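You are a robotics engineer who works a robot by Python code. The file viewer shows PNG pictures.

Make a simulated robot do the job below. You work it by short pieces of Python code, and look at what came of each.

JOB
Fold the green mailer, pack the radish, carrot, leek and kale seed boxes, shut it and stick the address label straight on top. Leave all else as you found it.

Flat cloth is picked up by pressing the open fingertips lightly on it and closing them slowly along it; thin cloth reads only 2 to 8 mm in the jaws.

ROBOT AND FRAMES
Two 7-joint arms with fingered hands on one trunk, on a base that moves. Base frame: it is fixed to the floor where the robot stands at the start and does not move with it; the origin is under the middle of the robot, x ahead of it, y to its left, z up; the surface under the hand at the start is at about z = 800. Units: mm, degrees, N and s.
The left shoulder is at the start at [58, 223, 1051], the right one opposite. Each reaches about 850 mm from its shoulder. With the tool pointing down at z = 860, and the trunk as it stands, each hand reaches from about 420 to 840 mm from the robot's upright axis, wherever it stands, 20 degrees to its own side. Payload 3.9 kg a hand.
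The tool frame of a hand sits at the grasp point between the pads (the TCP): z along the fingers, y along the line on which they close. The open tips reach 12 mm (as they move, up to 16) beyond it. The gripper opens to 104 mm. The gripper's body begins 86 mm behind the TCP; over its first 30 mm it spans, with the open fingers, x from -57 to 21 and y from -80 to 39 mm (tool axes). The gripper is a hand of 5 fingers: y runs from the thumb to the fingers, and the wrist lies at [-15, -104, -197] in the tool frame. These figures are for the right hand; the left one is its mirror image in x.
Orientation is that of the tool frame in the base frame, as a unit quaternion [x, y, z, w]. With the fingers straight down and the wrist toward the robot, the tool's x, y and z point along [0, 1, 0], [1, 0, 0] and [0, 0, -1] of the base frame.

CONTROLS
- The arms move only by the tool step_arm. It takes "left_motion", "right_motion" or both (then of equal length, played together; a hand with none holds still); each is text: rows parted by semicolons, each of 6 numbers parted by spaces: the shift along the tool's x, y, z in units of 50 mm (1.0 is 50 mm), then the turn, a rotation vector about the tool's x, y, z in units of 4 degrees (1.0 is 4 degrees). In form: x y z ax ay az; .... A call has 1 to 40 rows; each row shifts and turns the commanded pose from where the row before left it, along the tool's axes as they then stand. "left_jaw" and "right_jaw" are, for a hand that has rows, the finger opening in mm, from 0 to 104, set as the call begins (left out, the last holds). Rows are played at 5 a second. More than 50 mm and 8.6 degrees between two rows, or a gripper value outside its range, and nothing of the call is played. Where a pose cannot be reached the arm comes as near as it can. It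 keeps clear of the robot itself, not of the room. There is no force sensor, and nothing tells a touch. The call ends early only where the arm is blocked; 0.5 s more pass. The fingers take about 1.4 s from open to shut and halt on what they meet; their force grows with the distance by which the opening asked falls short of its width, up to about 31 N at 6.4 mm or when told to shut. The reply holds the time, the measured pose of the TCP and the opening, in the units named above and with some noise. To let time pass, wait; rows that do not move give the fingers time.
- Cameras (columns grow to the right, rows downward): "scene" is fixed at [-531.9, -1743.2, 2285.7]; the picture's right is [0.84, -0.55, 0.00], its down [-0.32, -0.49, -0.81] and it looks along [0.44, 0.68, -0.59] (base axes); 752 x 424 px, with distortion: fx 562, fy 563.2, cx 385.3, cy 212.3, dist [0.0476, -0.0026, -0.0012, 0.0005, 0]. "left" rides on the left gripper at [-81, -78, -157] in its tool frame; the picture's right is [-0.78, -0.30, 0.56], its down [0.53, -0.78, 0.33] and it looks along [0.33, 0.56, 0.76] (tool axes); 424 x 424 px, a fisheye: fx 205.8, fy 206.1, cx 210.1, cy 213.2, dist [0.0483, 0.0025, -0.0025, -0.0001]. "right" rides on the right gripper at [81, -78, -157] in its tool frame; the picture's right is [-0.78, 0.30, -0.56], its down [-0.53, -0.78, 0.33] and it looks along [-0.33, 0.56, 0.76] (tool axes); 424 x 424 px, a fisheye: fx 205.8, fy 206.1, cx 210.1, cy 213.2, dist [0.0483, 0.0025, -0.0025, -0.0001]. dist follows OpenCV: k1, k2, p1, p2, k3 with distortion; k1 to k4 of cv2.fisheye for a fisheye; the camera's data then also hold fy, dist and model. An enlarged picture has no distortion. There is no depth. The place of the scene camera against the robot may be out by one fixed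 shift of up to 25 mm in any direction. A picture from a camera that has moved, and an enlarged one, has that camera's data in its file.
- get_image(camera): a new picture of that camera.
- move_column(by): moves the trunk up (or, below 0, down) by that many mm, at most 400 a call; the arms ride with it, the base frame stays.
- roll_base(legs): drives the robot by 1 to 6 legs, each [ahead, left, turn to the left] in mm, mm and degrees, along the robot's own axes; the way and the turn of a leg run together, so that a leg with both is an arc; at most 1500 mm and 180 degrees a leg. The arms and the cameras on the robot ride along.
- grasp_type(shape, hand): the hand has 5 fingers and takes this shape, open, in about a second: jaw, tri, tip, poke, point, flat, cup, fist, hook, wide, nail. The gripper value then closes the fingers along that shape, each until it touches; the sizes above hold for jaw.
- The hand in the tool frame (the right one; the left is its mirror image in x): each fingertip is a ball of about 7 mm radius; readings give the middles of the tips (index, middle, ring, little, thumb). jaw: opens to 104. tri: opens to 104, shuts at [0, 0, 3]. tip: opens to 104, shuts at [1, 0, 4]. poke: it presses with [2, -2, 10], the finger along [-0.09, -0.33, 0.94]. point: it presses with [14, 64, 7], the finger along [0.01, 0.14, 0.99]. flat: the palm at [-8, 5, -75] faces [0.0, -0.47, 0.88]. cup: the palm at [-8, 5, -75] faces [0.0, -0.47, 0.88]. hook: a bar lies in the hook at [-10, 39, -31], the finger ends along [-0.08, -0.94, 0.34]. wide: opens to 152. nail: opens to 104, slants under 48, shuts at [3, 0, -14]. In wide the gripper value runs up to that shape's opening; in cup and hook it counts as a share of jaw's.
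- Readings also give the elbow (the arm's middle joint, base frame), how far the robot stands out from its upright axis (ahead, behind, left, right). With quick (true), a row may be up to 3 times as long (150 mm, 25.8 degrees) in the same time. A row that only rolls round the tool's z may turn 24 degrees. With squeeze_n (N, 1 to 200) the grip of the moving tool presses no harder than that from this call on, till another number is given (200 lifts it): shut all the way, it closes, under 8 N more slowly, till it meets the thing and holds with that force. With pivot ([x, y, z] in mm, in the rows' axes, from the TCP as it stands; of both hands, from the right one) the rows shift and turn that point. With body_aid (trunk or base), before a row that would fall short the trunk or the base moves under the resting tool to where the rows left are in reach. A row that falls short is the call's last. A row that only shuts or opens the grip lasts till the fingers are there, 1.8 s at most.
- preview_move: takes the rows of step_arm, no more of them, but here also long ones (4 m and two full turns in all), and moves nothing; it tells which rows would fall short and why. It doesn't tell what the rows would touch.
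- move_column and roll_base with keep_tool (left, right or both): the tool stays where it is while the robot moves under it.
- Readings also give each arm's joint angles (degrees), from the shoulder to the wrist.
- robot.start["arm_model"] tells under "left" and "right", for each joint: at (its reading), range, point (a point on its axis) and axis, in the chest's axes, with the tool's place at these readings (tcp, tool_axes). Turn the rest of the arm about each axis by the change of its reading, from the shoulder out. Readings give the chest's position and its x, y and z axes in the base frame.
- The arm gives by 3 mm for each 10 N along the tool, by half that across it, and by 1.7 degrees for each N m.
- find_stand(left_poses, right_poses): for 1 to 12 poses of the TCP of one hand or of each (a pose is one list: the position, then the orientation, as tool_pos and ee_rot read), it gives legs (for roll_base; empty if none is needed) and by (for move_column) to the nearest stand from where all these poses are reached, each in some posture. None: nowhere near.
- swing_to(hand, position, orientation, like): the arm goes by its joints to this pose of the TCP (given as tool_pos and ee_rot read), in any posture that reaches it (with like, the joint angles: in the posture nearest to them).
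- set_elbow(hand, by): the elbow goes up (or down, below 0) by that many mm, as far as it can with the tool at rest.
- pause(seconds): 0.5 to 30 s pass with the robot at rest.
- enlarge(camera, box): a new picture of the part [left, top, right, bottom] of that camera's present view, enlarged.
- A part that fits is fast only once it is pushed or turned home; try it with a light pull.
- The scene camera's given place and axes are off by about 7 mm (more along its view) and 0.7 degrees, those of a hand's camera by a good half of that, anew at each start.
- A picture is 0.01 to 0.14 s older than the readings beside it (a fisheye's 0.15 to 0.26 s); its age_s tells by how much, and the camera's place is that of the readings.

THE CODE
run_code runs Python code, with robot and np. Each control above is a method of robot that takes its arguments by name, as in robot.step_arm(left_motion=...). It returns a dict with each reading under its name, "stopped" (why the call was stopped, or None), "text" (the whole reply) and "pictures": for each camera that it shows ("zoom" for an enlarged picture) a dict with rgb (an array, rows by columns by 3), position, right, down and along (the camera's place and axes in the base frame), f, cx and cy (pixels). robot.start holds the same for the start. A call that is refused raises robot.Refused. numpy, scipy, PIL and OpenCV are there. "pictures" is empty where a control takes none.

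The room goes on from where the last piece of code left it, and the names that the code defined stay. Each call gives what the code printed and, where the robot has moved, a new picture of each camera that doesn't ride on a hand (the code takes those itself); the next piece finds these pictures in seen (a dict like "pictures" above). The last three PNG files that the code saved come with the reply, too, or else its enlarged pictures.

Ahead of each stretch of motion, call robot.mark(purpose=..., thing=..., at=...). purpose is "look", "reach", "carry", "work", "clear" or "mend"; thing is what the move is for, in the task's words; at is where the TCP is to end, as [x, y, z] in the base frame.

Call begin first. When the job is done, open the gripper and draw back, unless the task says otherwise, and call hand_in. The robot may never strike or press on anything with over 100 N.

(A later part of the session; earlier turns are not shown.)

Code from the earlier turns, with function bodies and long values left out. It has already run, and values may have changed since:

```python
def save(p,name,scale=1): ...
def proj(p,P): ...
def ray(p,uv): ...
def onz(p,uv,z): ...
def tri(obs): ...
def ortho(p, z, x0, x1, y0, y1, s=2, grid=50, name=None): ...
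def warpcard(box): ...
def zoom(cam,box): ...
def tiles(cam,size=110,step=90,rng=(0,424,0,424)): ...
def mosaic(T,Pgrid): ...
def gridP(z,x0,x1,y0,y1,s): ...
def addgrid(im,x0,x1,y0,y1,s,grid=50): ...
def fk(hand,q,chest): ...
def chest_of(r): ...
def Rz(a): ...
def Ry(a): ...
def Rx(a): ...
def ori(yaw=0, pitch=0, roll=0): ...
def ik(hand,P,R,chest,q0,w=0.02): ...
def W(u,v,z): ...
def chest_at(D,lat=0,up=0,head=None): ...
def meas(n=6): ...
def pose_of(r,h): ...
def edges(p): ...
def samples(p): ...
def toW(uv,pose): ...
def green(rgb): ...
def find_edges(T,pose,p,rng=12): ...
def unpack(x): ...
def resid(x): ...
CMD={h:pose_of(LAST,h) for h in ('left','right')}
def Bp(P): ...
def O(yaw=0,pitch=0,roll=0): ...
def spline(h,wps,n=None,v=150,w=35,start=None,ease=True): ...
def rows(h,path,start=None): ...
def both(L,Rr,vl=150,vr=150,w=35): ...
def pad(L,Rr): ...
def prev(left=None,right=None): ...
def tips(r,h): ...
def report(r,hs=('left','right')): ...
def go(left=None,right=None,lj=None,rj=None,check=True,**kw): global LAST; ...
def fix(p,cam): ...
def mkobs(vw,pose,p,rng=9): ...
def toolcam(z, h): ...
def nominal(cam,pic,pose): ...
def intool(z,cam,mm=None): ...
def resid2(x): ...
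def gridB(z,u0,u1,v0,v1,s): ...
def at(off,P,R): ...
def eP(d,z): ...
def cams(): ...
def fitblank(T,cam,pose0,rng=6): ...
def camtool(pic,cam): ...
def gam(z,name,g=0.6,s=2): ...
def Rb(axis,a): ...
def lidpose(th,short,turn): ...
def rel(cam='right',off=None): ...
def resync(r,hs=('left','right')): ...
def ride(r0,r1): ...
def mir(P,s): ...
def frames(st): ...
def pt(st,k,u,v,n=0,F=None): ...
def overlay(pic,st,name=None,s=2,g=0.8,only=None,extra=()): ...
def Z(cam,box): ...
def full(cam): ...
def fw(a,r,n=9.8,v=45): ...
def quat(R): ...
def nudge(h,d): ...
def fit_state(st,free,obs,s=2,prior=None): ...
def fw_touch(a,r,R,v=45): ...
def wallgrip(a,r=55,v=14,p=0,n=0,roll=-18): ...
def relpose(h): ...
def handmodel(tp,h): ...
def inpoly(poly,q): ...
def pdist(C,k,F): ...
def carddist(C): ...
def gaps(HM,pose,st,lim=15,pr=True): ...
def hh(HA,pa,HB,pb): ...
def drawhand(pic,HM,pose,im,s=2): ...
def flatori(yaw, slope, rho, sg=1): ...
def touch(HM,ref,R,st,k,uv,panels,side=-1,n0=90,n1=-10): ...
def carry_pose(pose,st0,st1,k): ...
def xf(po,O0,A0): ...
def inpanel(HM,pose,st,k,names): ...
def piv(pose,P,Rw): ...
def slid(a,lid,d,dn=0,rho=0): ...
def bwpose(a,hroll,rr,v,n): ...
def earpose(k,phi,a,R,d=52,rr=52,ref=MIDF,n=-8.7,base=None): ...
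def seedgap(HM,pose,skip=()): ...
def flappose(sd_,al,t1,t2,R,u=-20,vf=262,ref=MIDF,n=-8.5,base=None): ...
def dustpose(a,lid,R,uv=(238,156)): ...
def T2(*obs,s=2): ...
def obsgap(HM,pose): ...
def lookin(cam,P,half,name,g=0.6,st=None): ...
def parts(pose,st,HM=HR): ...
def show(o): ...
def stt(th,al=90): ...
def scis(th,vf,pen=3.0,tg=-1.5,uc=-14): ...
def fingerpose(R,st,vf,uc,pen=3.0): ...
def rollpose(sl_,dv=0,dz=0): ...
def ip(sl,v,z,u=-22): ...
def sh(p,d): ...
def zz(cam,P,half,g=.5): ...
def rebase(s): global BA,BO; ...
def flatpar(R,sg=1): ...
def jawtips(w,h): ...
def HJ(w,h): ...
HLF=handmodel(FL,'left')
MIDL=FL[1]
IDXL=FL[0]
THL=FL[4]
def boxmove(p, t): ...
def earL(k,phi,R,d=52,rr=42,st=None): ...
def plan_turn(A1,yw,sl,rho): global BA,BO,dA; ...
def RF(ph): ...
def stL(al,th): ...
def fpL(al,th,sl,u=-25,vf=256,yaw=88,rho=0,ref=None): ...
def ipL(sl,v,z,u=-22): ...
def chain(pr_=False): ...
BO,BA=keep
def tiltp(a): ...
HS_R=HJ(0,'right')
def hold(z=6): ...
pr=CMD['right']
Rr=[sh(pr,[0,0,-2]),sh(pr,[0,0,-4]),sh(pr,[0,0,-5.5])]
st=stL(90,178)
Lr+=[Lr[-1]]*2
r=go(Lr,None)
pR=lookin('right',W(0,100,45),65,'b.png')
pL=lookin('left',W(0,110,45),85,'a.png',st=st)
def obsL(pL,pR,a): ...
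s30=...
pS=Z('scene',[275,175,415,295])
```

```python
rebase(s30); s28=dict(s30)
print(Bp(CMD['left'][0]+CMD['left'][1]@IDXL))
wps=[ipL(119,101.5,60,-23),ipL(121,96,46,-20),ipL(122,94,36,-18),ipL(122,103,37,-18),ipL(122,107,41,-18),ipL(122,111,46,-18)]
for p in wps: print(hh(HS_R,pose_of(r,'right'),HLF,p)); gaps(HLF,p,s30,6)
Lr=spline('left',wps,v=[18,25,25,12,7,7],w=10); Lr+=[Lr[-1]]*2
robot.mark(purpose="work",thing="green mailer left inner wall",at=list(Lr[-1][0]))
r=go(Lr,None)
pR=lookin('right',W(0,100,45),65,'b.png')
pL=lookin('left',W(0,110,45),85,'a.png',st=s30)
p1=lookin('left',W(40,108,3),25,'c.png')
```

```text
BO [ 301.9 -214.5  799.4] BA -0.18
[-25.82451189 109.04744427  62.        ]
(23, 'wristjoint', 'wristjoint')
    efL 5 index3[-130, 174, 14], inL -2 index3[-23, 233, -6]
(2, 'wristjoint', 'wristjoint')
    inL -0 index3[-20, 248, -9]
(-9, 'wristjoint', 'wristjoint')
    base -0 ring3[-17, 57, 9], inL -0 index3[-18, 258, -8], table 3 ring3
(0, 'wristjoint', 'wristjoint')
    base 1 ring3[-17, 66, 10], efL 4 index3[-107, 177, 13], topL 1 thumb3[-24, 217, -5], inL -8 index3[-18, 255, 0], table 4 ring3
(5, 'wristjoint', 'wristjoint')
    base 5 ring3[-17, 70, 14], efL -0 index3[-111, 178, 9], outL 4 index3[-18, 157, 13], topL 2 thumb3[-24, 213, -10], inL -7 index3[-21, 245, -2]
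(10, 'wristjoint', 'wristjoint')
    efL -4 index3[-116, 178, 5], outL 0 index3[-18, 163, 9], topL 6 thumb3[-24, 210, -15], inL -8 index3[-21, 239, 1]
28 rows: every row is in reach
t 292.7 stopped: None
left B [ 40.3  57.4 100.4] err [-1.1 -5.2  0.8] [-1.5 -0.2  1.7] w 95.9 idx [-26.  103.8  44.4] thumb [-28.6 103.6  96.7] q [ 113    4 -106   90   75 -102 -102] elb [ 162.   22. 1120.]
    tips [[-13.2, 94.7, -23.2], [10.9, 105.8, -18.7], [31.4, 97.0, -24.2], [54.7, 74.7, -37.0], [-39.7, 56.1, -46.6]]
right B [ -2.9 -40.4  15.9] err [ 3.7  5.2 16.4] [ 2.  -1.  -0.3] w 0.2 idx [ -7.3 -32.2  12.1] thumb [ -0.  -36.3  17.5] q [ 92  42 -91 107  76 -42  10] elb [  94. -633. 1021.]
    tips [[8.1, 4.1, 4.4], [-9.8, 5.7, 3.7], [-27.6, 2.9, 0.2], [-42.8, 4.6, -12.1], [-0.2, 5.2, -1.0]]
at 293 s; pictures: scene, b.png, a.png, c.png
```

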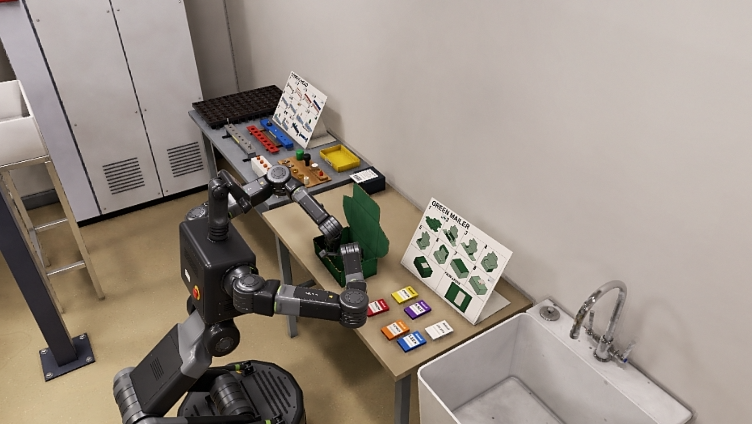

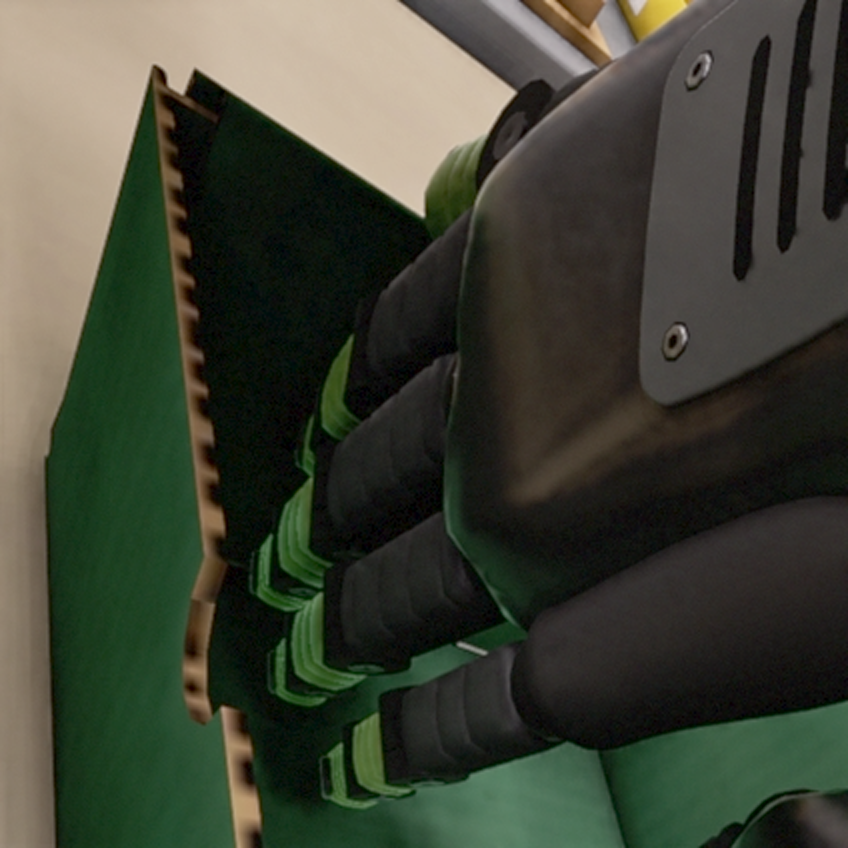

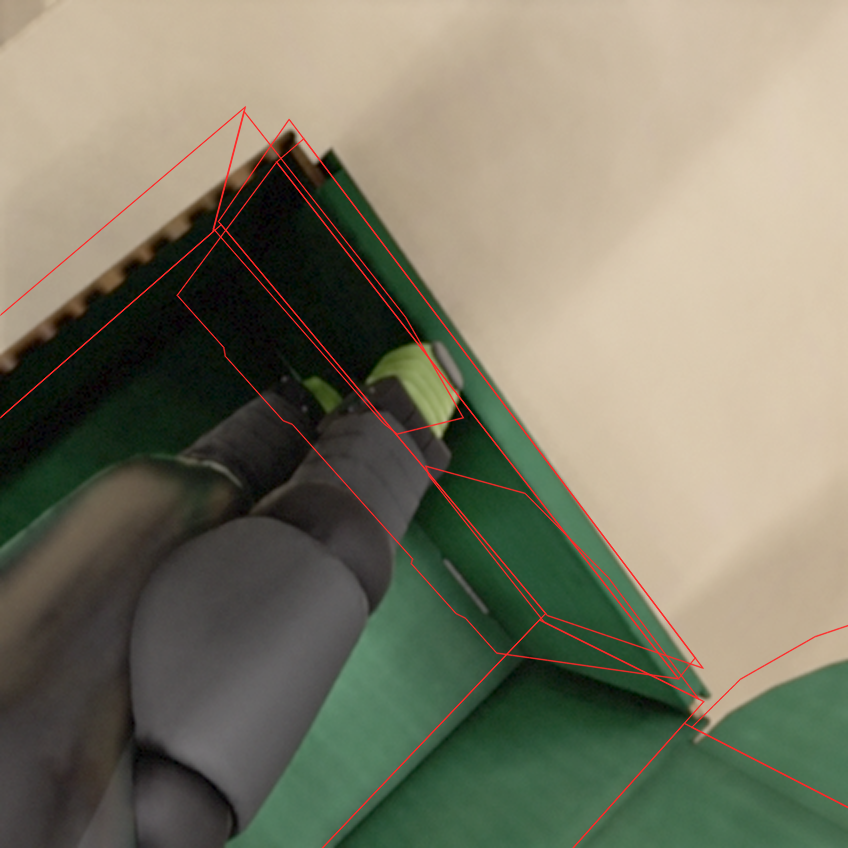

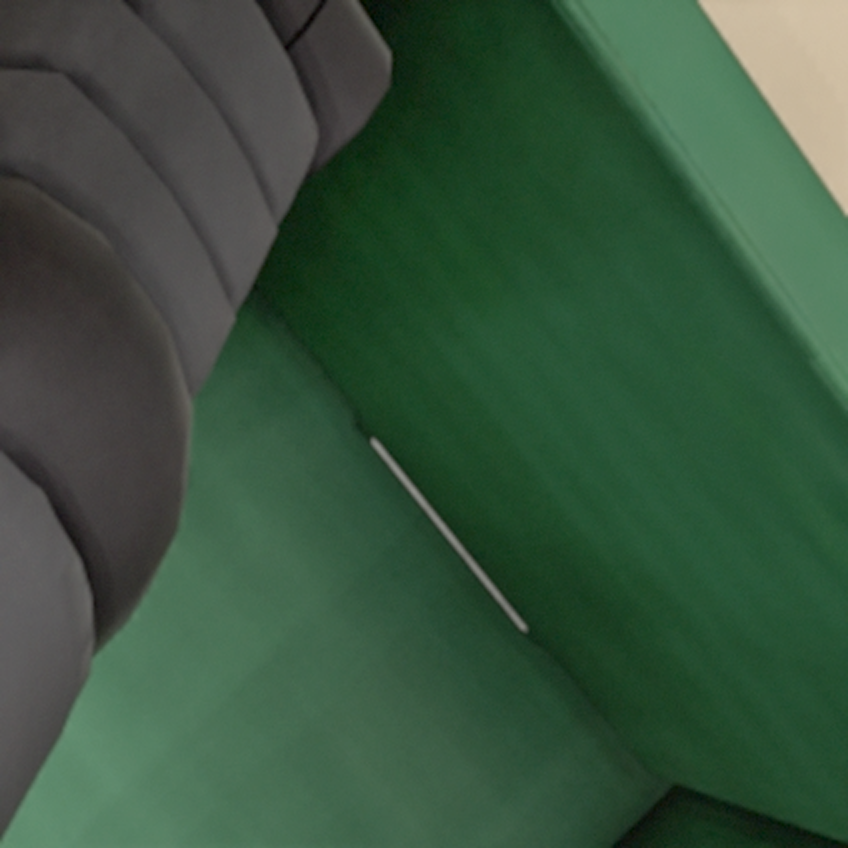

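```python
s31=fit_state(s30,['du','dv','yaw','front','outL','topL','inL'],obsL(pL,pR,[(331,150),(292,132),(709,695),(526,662),(445,561),(487,612),(195,70),(157,68),(215,558),(234,708),None])+[(pL,'inL',(-52,287.5),(279,350),-1.3),(pR,'inL',(29,287.5),(457,643),-1.3),(pR,'base',(-77,118.7),(48,455),0)])
overlay(pL,s31,'a.png',g=.5); overlay(pR,s31,'b.png',g=.5)
pS=Z('scene',[275,175,415,295]); overlay(pS,s31,'c.png',g=.7)
```

```text
{'du': 3.2, 'dv': 0.9, 'yaw': -2.5, 'front': 84.8, 'outL': 89.0, 'topL': 74.1, 'inL': 101.4} res [ 0.4 -0.3  0.2 -0.   0.3  0.7 -1.2 -2.4  0.3  0.4 -0.   0.6 -0.1  0.4
  0.1 -0.6  0.1  0.2 -0.1  0.2 -0.6 -0.1  1.2 -0.4  0.2  0.4]
at 293 s; pictures: a.png, b.png, c.png
```

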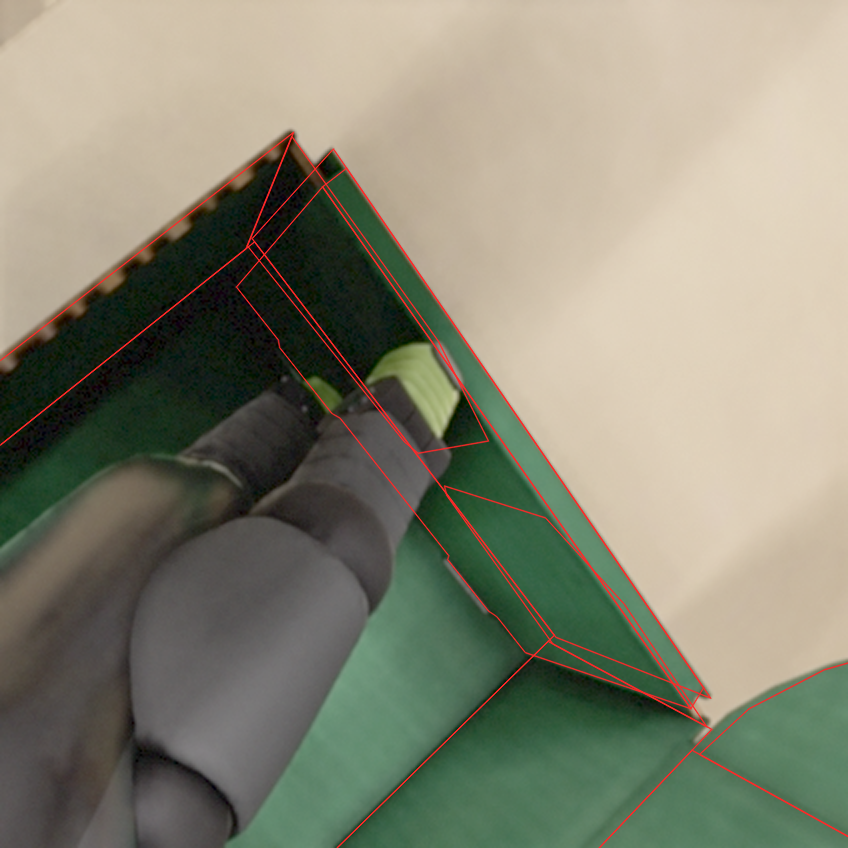

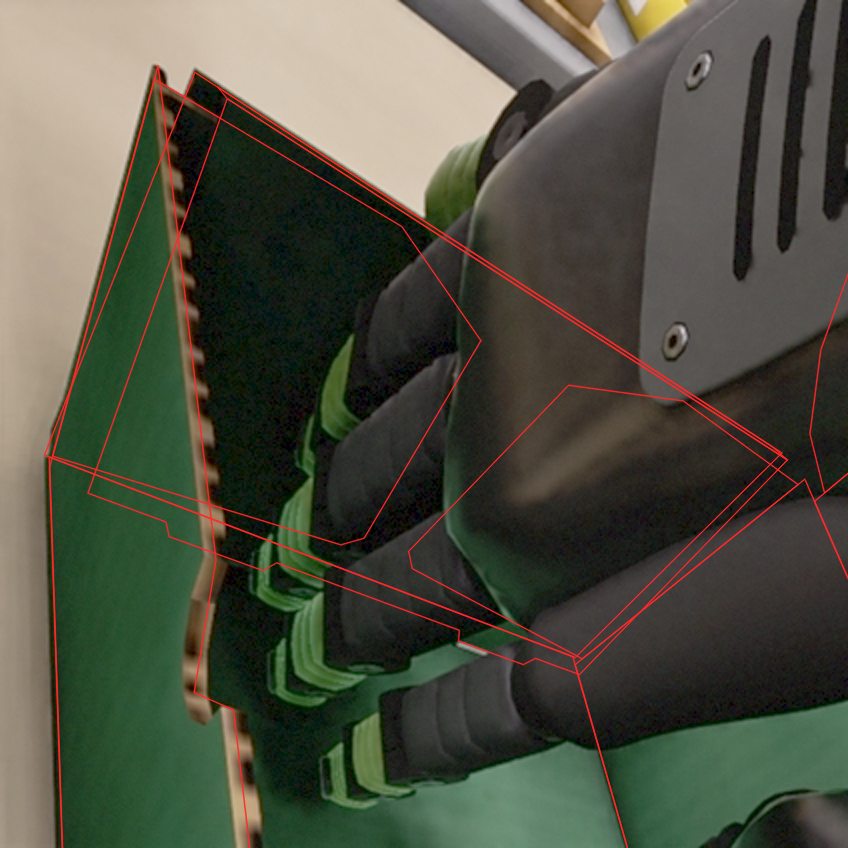

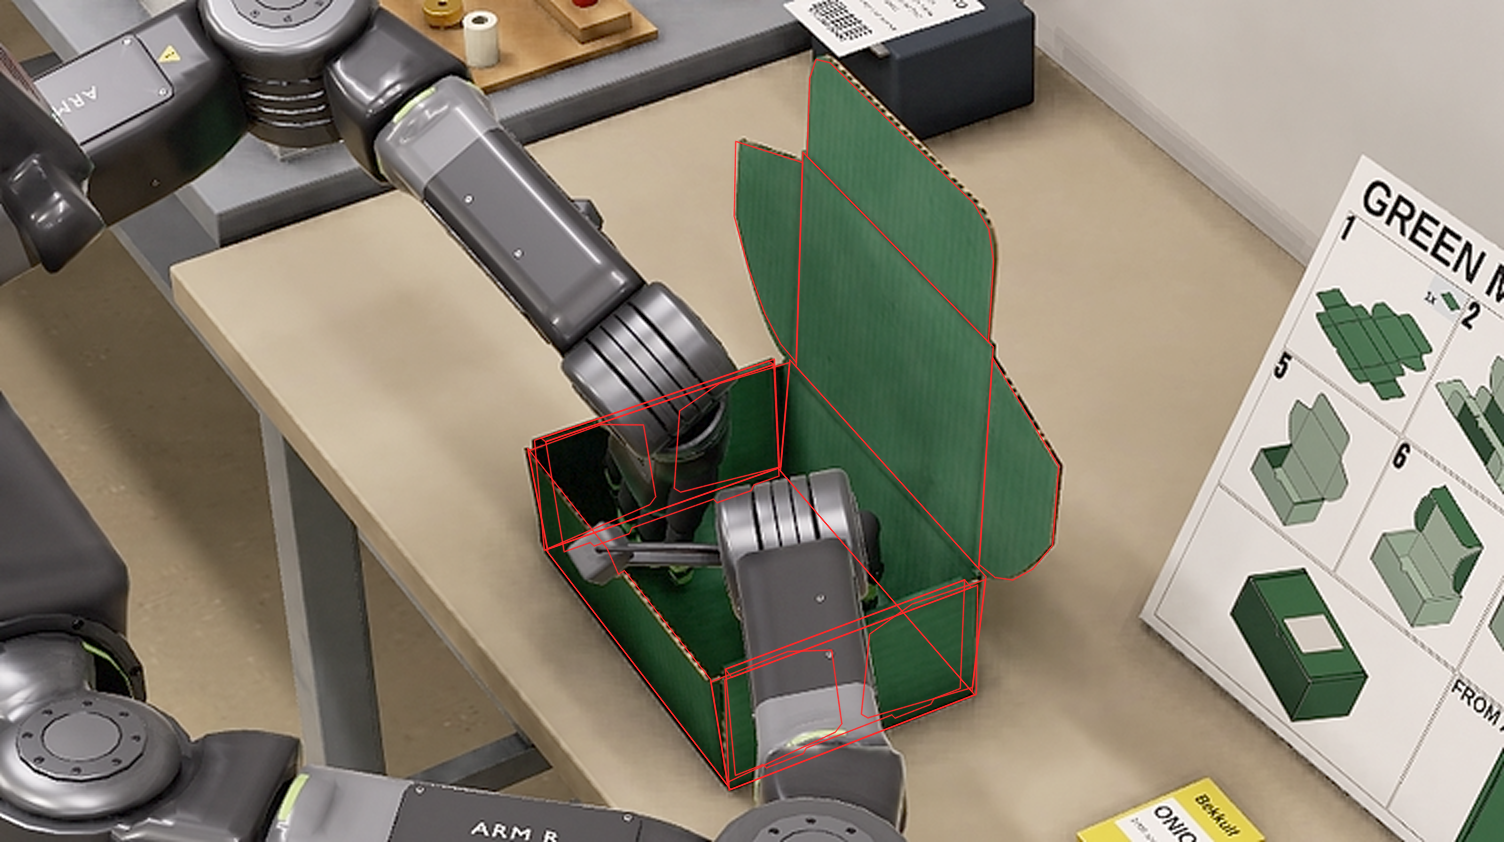

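```python
rebase(s31); s28=dict(s31)
c=Bp(CMD['left'][0]+CMD['left'][1]@IDXL); print(c)
Lr=spline('left',[ipL(120,c[1]+2.5,49,c[0]+1),ipL(118,c[1]+5,51,c[0]+2)],v=6,w=5); Lr+=[Lr[-1]]*2
print(min(hh(HS_R,pose_of(r,'right'),HLF,p) for p in Lr))
r=go(Lr,None)
pR=lookin('right',W(0,100,45),65,'b.png')
pL=lookin('left',W(0,110,45),85,'a.png',st=s31)
p1=lookin('left',W(40,108,3),25,'c.png')
```

```text
BO [ 305.2 -213.6  799.4] BA -2.69
[-26.05654926 109.0615335   46.        ]
(12, 'wristjoint', 'wristjoint')
13 rows: every row is in reach
t 295.9 stopped: None
left B [ 34.3  63.5 108.4] err [-1.1 -6.1  0.5] [-1.4 -0.3  1.8] w 0.2 idx [-33.3 103.4  47. ] thumb [-34.7 109.1 101.1] q [ 114    9 -104   95   74  -99 -103] elb [ 159.   47. 1128.]
    tips [[-10.4, 96.1, -24.3], [10.9, 105.8, -18.7], [31.4, 97.0, -24.2], [54.7, 74.7, -37.0], [-39.7, 56.1, -46.6]]
right B [ -4.3 -41.5  15.9] err [ 3.5  5.4 16.4] [ 2.  -1.  -0.3] w 0.2 idx [ -9.1 -33.4  12.1] thumb [ -1.7 -37.2  17.5] q [ 92  42 -91 107  76 -42  10] elb [  94. -633. 1021.]
    tips [[8.1, 4.1, 4.4], [-9.8, 5.7, 3.7], [-27.6, 2.9, 0.2], [-42.8, 4.6, -12.1], [-0.2, 5.2, -1.0]]
at 296 s; pictures: scene, b.png, a.png, c.png
```

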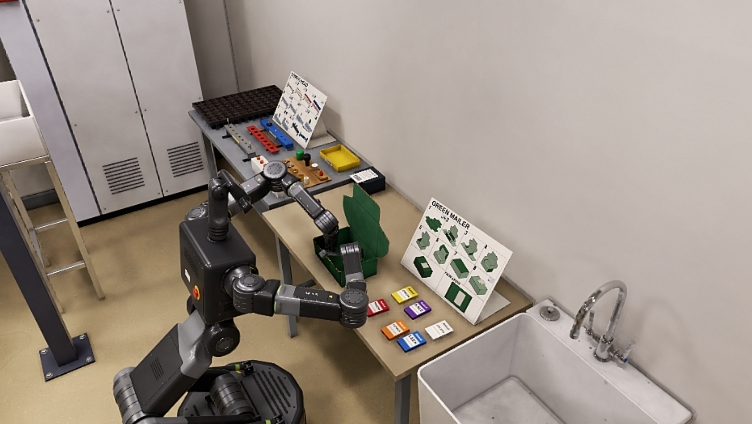

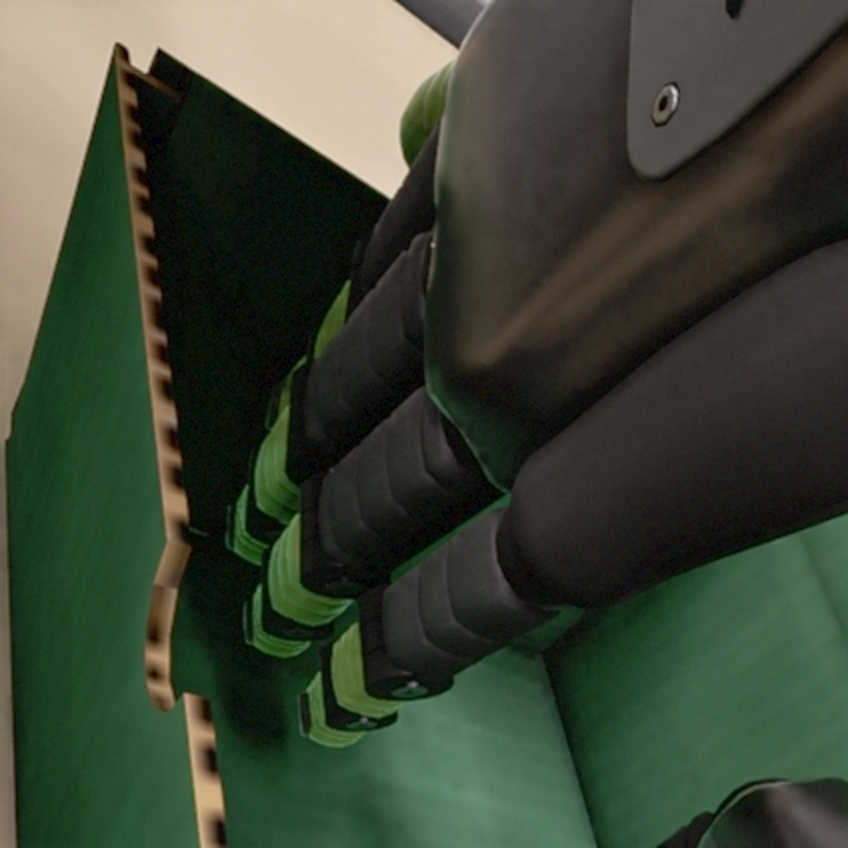

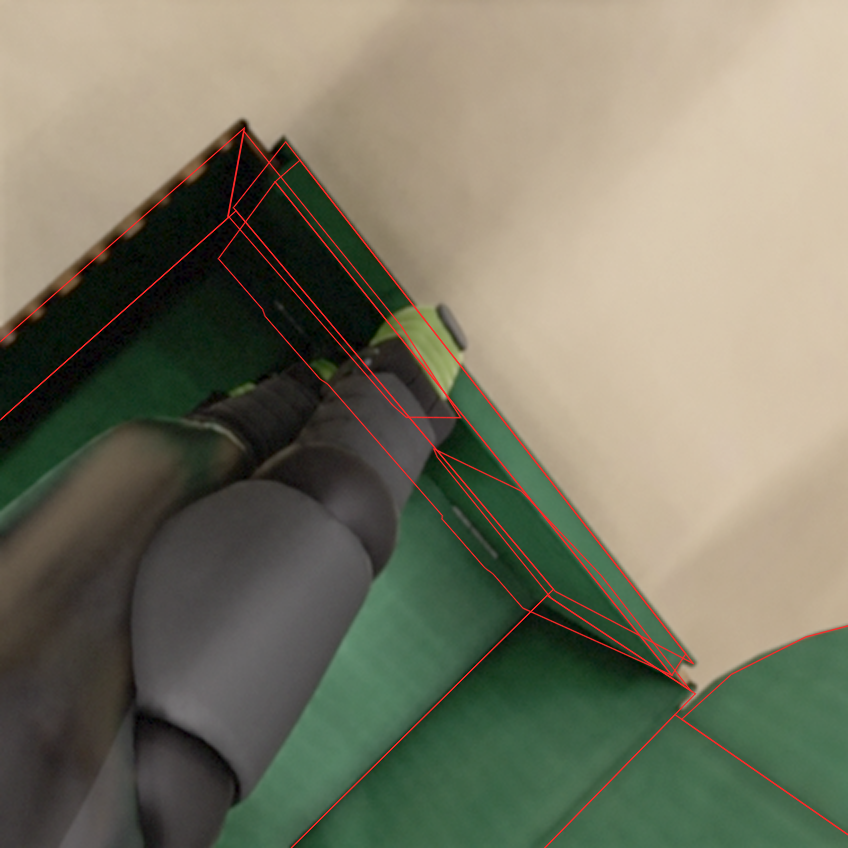

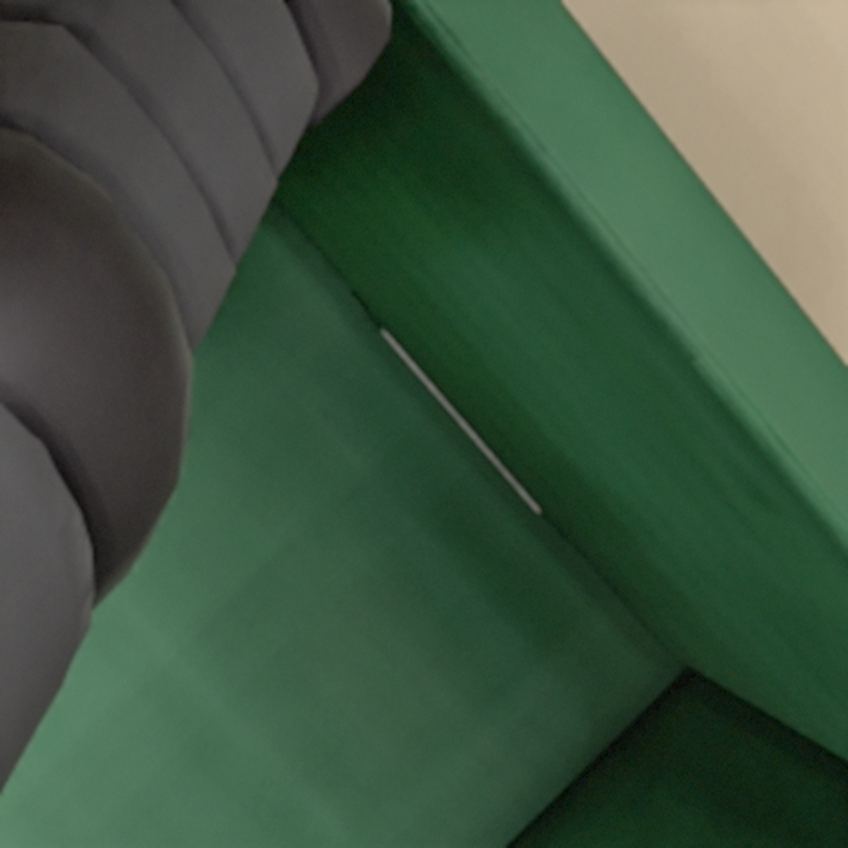

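```python
wps=[ipL(116,112,42,-24),ipL(115,109.5,36,-23),ipL(114.5,108.5,27.5,-23)]
print([Bp(p[0]+p[1]@THL).round() for p in wps],min(hh(HS_R,pose_of(r,'right'),HLF,p) for p in wps))
Lr=spline('left',wps,v=[18,15,12],w=10)
robot.mark(purpose="work",thing="green mailer left wall top",at=list(Lr[-1][0]))
r=go(Lr,None)
pR=lookin('right',W(-30,105,10),25,'b.png',g=.35)
pL=lookin('left',W(0,110,45),85,'a.png')
p1=lookin('left',W(40,108,3),25,'c.png')
```

```text
[array([-30., 119.,  94.]), array([-29., 117.,  88.]), array([-29., 117.,  80.])] (27, 'palm', 'palm')
9 rows: every row is in reach
t 298.2 stopped: None
left B [34.5 61.2 95. ] err [-1.9 -6.4  8. ] [0.3 0.7 2.3] w 0.2 idx [-35.9 104.   36.1] thumb [-35.  107.4  88.8] q [ 112    9 -104   94   74  -97 -102] elb [ 161.   51. 1121.]
    tips [[-16.3, 96.7, -25.2], [10.9, 105.8, -18.7], [31.4, 97.0, -24.2], [54.7, 74.7, -37.0], [-41.5, 55.6, -46.8]]
right B [ -5.1 -42.5  13.9] err [ 2.7  4.4 14.4] [ 2.  -1.1 -0.3] w 0.2 idx [ -9.8 -34.5  10.1] thumb [ -2.4 -38.2  15.5] q [ 92  42 -91 107  76 -42  10] elb [  95. -633. 1020.]
    tips [[8.1, 4.1, 4.4], [-9.7, 6.3, 4.0], [-27.6, 2.9, 0.2], [-42.8, 4.6, -12.1], [-0.2, 5.2, -1.0]]
at 298 s; pictures: scene, b.png, a.png, c.png
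```

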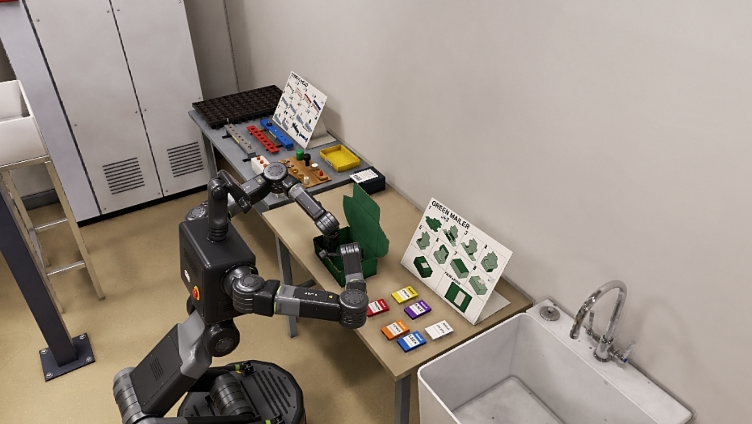

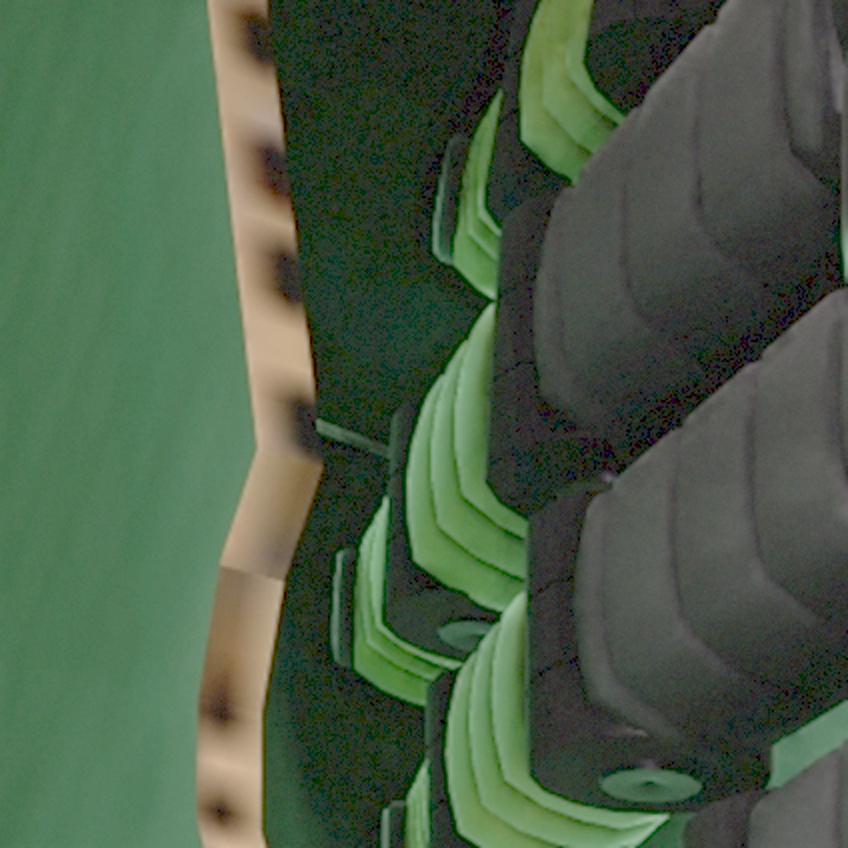

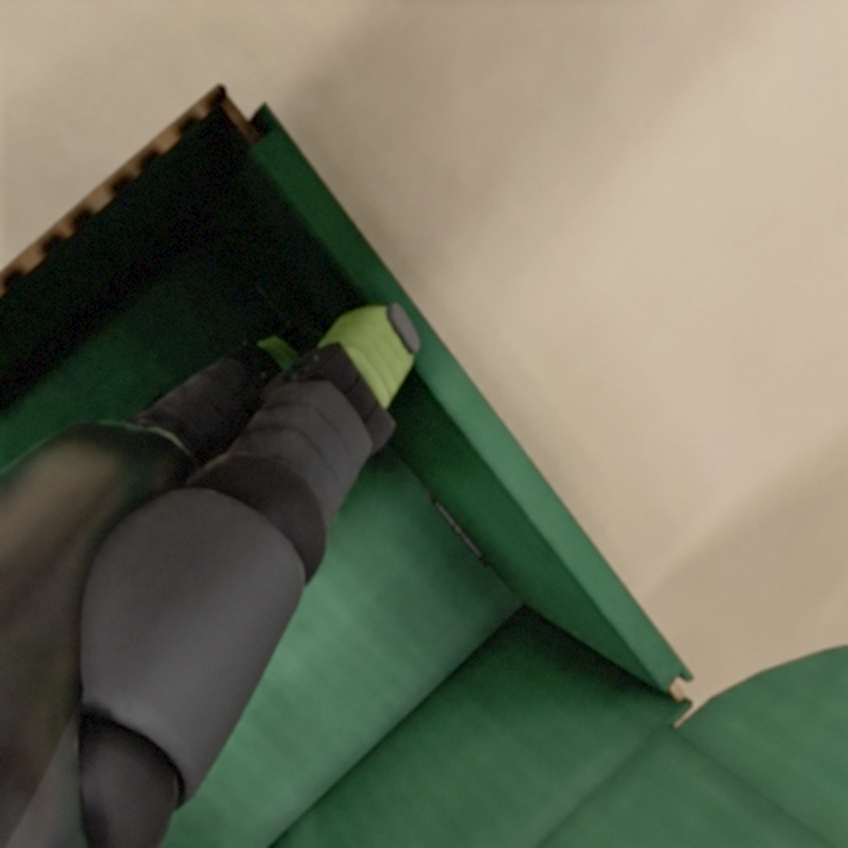

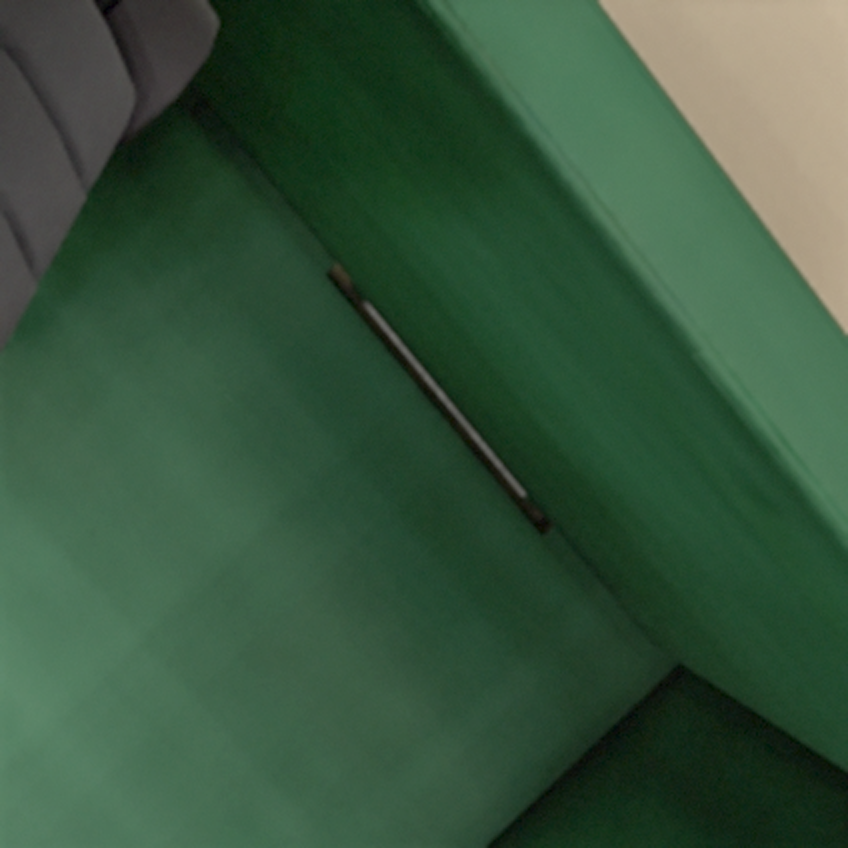

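```python
s32=dict(s31,outL=89,topL=90,inL=91,ebL=90,efL=90)
pS=Z('scene',[275,175,415,295]); overlay(pS,s32,'c.png',g=.7)
def panR(st,k,zd,yd):
    Q,t=frames(st)[k]; z=Q@np.array(zd,float); z/=np.linalg.norm(z); y=Q@np.array(yd,float); y-=z*(y@z); y/=np.linalg.norm(y); return np.array([np.cross(y,z),y,z]).T
def tuckpose(tau,lid=None,lag=0,a=40):
    st=dict(s32,tuck=tau,lid=s32['lid'] if lid is None else lid)
    R=panR(dict(st,tuck=tau-lag),'tuck',[-np.sin(np.radians(a)),-np.cos(np.radians(a)),0],[0,0,-1])
    return st,(pt(st,'tuck',358,81,0),R)
HS_L=HJ(0,'left'); TK=[tuckpose(t,l,g) for t,l,g in ((0,None,-5),(20,4,-6),(45,5,0),(70,5,6),(90,4,12),(108,3,18))]
for st,p in TK:
    print(st['tuck'],Bp(p[0]).round(),'wrist',Bp(p[0]+p[1]@[15,-104,-197]).round(),hh(HS_R,pose_of(r,'right'),HS_L,p)); gaps(HS_L,p,st,25)
pl=CMD['left']; p0=TK[0][1]
mid=(W(-25,185,270),p0[1])
Lw=[sh(pl,[0,-9,32]),at(MIDL,W(-22,72,105),flatori(90,88,-78,-1)),at(MIDL,W(-15,95,165),flatori(80,55,-15,-1)),mid]
Lr=spline('left',Lw,w=38,v=[90,150,150,150])
for i in range(1,len(Lr),2):
    print(i,hh(HS_R,pose_of(r,'right'),HLF,Lr[i])); gaps(HLF,Lr[i],s32,20)
print(len(Lr)); prev(Lr[::2]+[mid,(p0[0]-p0[1][:,2]*45,p0[1])]+[p for s_,p in TK],None)
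```

```text
0 [ 98.  81. 282.] wrist [-10. 242. 394.] (206, 'palm', 'thumb3')
    lid 22 little3[335, 117, -12], tuck -2 thumb3[355, 79, 8]
20 [ 77.  81. 280.] wrist [-65. 242. 344.] (197, 'palm', 'thumb3')
    lid 22 little3[337, 117, -3], tuck -2 thumb3[355, 79, 8]
45 [ 55.  81. 269.] wrist [-100.  242.  280.] (179, 'palm', 'thumb2')
    lid 20 little3[333, 117, 11], tuck -2 thumb3[356, 79, 8]
70 [ 43.  81. 251.] wrist [-107.  242.  211.] (159, 'palm', 'thumb2')
    lid 19 little3[323, 117, 21], tuck -3 ring3[337, 98, -6], dustL 23 little3[323, 119, 20]
90 [ 42.  81. 234.] wrist [-95. 242. 162.] (146, 'palm', 'thumb2')
    lid 18 little3[313, 117, 24], tuck -5 ring3[336, 98, -4], dustL 19 little3[313, 119, 23]
108 [ 46.  81. 219.] wrist [-75. 242. 122.] (136, 'palm', 'thumb2')
    lid 16 little3[303, 117, 23], tuck -7 ring3[336, 98, -1], dustL 14 little3[303, 119, 22]
1 (27, 'palm', 'palm')
    base 0 middle3[-27, 90, 9], efL -3 thumb3[-155, 171, 2], outL -3 thumb3[-29, 202, 6], topL -8 thumb3[-29, 206, -2], inL -8 thumb3[-29, 205, 1], table 3 middle3
3 (28, 'palm', 'little1')
    base 16 middle3[-27, 84, 25], efL 7 index3[-119, 174, 15], outL 10 index3[-23, 166, 19], topL 9 thumb3[-29, 212, -18], inL 4 index3[-23, 241, -12], table 19 middle3
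5 (26, 'index1', 'little3')
    efL 13 index3[-145, 175, 22], outL 18 index3[-24, 191, 26], topL 12 index3[-24, 226, 8], inL 10 index3[-24, 215, -19]
7 (42, 'palm', 'little3')
    
9 (60, 'palm', 'little3')
    
11 (76, 'palm', 'ring3')
    
13 (92, 'palm', 'ring3')
    
15 (106, 'palm', 'middle3')
    
17 (115, 'palm', 'middle3')
    
19 (121, 'palm', 'middle3')
    
21 (134, 'palm', 'middle3')
    
23 (154, 'palm', 'middle3')
    
25 (177, 'palm', 'index3')
    
27 (201, 'palm', 'index3')
    
29 (227, 'palm', 'index3')
    
31 (251, 'palm', 'index3')
    
33 (269, 'palm', 'index3')
    
35 (278, 'palm', 'index3')
    
37 (281, 'palm', 'index3')
    
38
27 rows: every row is in reach
at 298 s; pictures: scene, c.png
```

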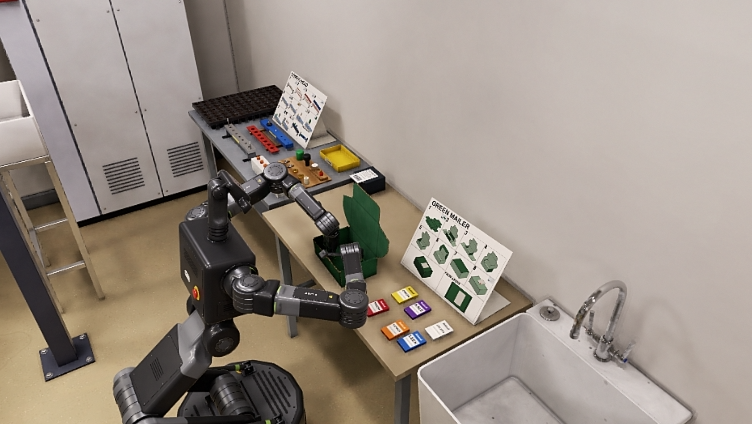

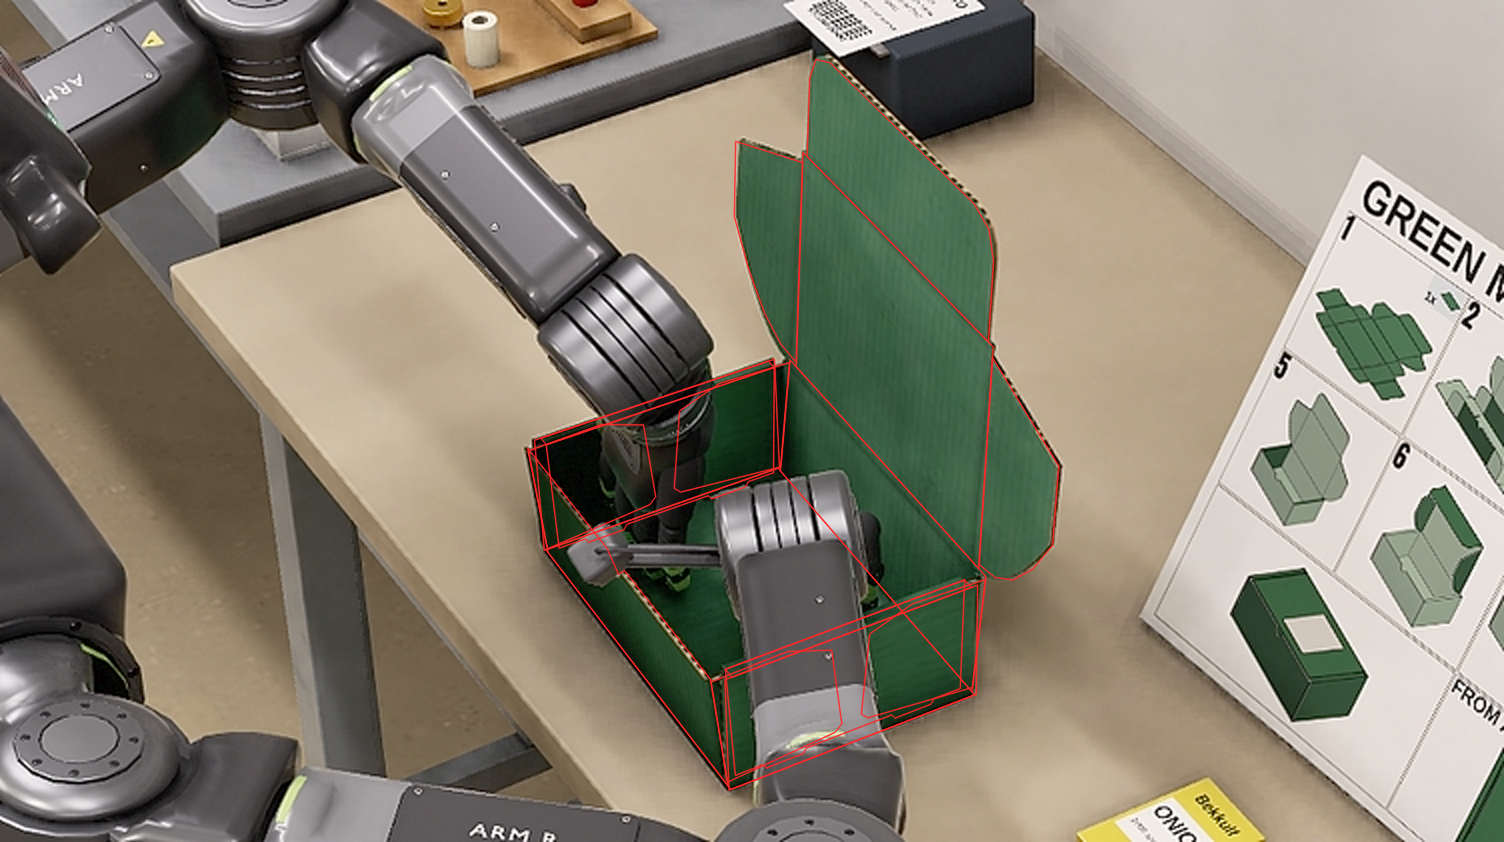

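```python
mid=(p0[0]-p0[1][:,2]*75+Rz(BA)@[-25,12,-15],p0[1]); print(Bp(mid[0]))
Lw=[sh(pl,[0,-9,32]),at(MIDL,W(-22,74,108),flatori(90,88,-78,-1)),at(MIDL,W(-5,110,195),flatori(78,55,-10,-1)),mid]
Lr=spline('left',Lw,w=39,v=[90,150,150,150])
g=[min(v[0] for k,v in gaps(HLF,p,s32,pr=False).items()) for p in Lr]; print(np.round(g), min(hh(HS_R,pose_of(r,'right'),HLF,p) for p in Lr))
assert min(g[6:])>10
robot.mark(purpose="reach",thing="green mailer tuck flap",at=list(mid[0]))
r=go(Lr,[sh(CMD['right'],[0,0,1.5]),sh(CMD['right'],[0,0,3])])
r=robot.grasp_type(shape='jaw',hand='left'); report(r)
pL=lookin('left',W(90,80,260),110,'a.png',st=s32)
pR=lookin('right',W(0,110,30),45,'b.png',g=.45)
```

```text
[ 71.10603032 150.45333323 315.25922956]
[-8. -8. -1.  4.  6. 10. 14. 26. 34. 41. 48. 54. 59. 64. 70. 68. 64. 59.
 53. 46. 43. 42. 40. 37. 36. 30. 30. 35. 37. 45. 55. 64. 73. 79. 84. 86.
 87.] (25, 'index1', 'little3')
37 rows: every row is in reach
t 306.0 stopped: None
left B [ 69.6 151.5 316. ] err [-1.5  1.1  0.7] [-0.  -0.1  0.4] w 0.2 idx [161.7 160.7 342.1] thumb [124.5 162.3 378.8] q [114  52 -80  89 107 -52  53] elb [  49.  262. 1116.]
    tips [[-12.3, 93.0, -21.4], [10.9, 105.8, -18.7], [31.4, 97.0, -24.2], [54.7, 74.7, -37.0], [-40.1, 56.9, -47.2]]
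right B [ -4.3 -42.3  14.3] err [ 3.5  4.6 11.8] [ 1.2 -0.9 -0.3] w 0.2 idx [ -9.  -35.9  10.4] thumb [ -1.6 -38.   15.9] q [ 92  42 -91 107  76 -42  10] elb [  94. -632. 1024.]
    tips [[7.2, 2.7, 4.2], [-9.7, 6.3, 4.0], [-27.6, 2.9, 0.2], [-42.8, 4.6, -12.1], [-0.2, 5.2, -1.0]]
t 306.9 stopped: None
left B [ 69.4 151.5 316. ] err [-1.7  1.1  0.7] [-0.  -0.1  0.4] w 96.3 idx [131.7 147.2 321.8] thumb [ 16.7 142.8 317.6] q [114  52 -80  89 107 -52  53] elb [  49.  262. 1116.]
    tips [[-6.0, 62.4, 1.2], [10.7, 64.0, 3.7], [28.1, 64.6, -1.5], [44.0, 58.6, -20.1], [-7.8, -52.7, 4.3]]
right B [ -4.3 -42.2  14.3] err [ 3.5  4.7 11.8] [ 1.2 -0.9 -0.3] w 0.2 idx [ -9.  -35.8  10.4] thumb [ -1.6 -37.9  15.9] q [ 92  42 -91 107  76 -42  10] elb [  94. -632. 1024.]
    tips [[7.2, 2.7, 4.2], [-9.7, 6.3, 4.0], [-27.6, 2.9, 0.2], [-42.8, 4.6, -12.1], [-0.2, 5.2, -1.0]]
at 308 s; pictures: scene, a.png, b.png
```

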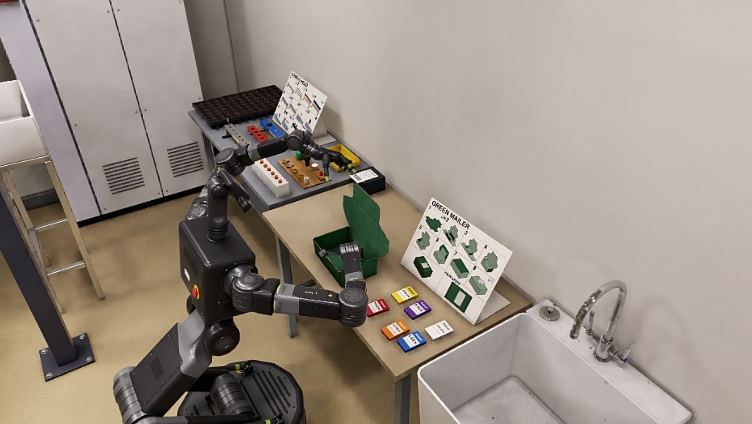

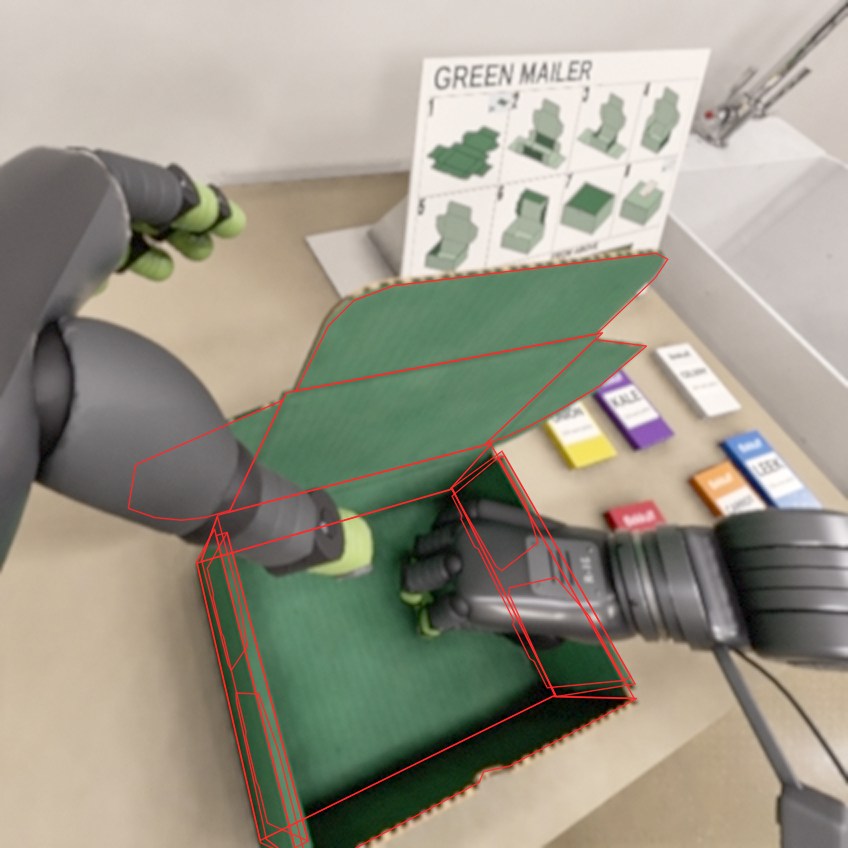

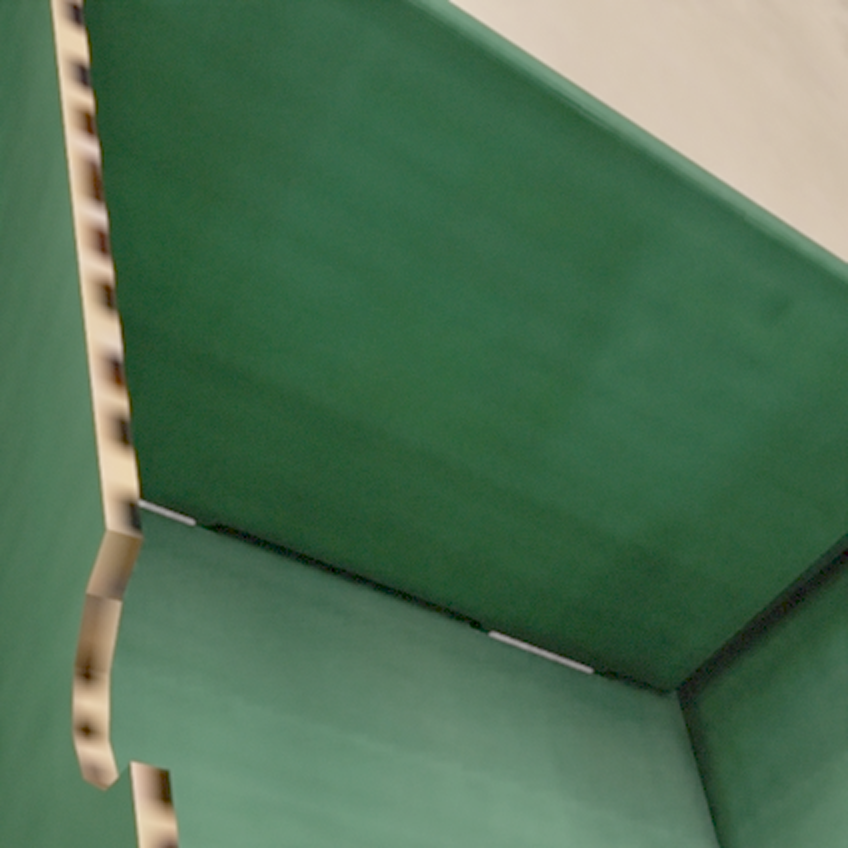

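```python
pc=lookin('left',np.array([570,-530,935.]),42,'a.png',g=.9)
psd=lookin('left',np.array([330,-600,812.]),40,'b.png',g=.9)
pS2=Z('scene',[355,278,465,358]); save(pS2,'c.png',2)
```

```text
at 311 s; pictures: a.png, b.png, c.png
```

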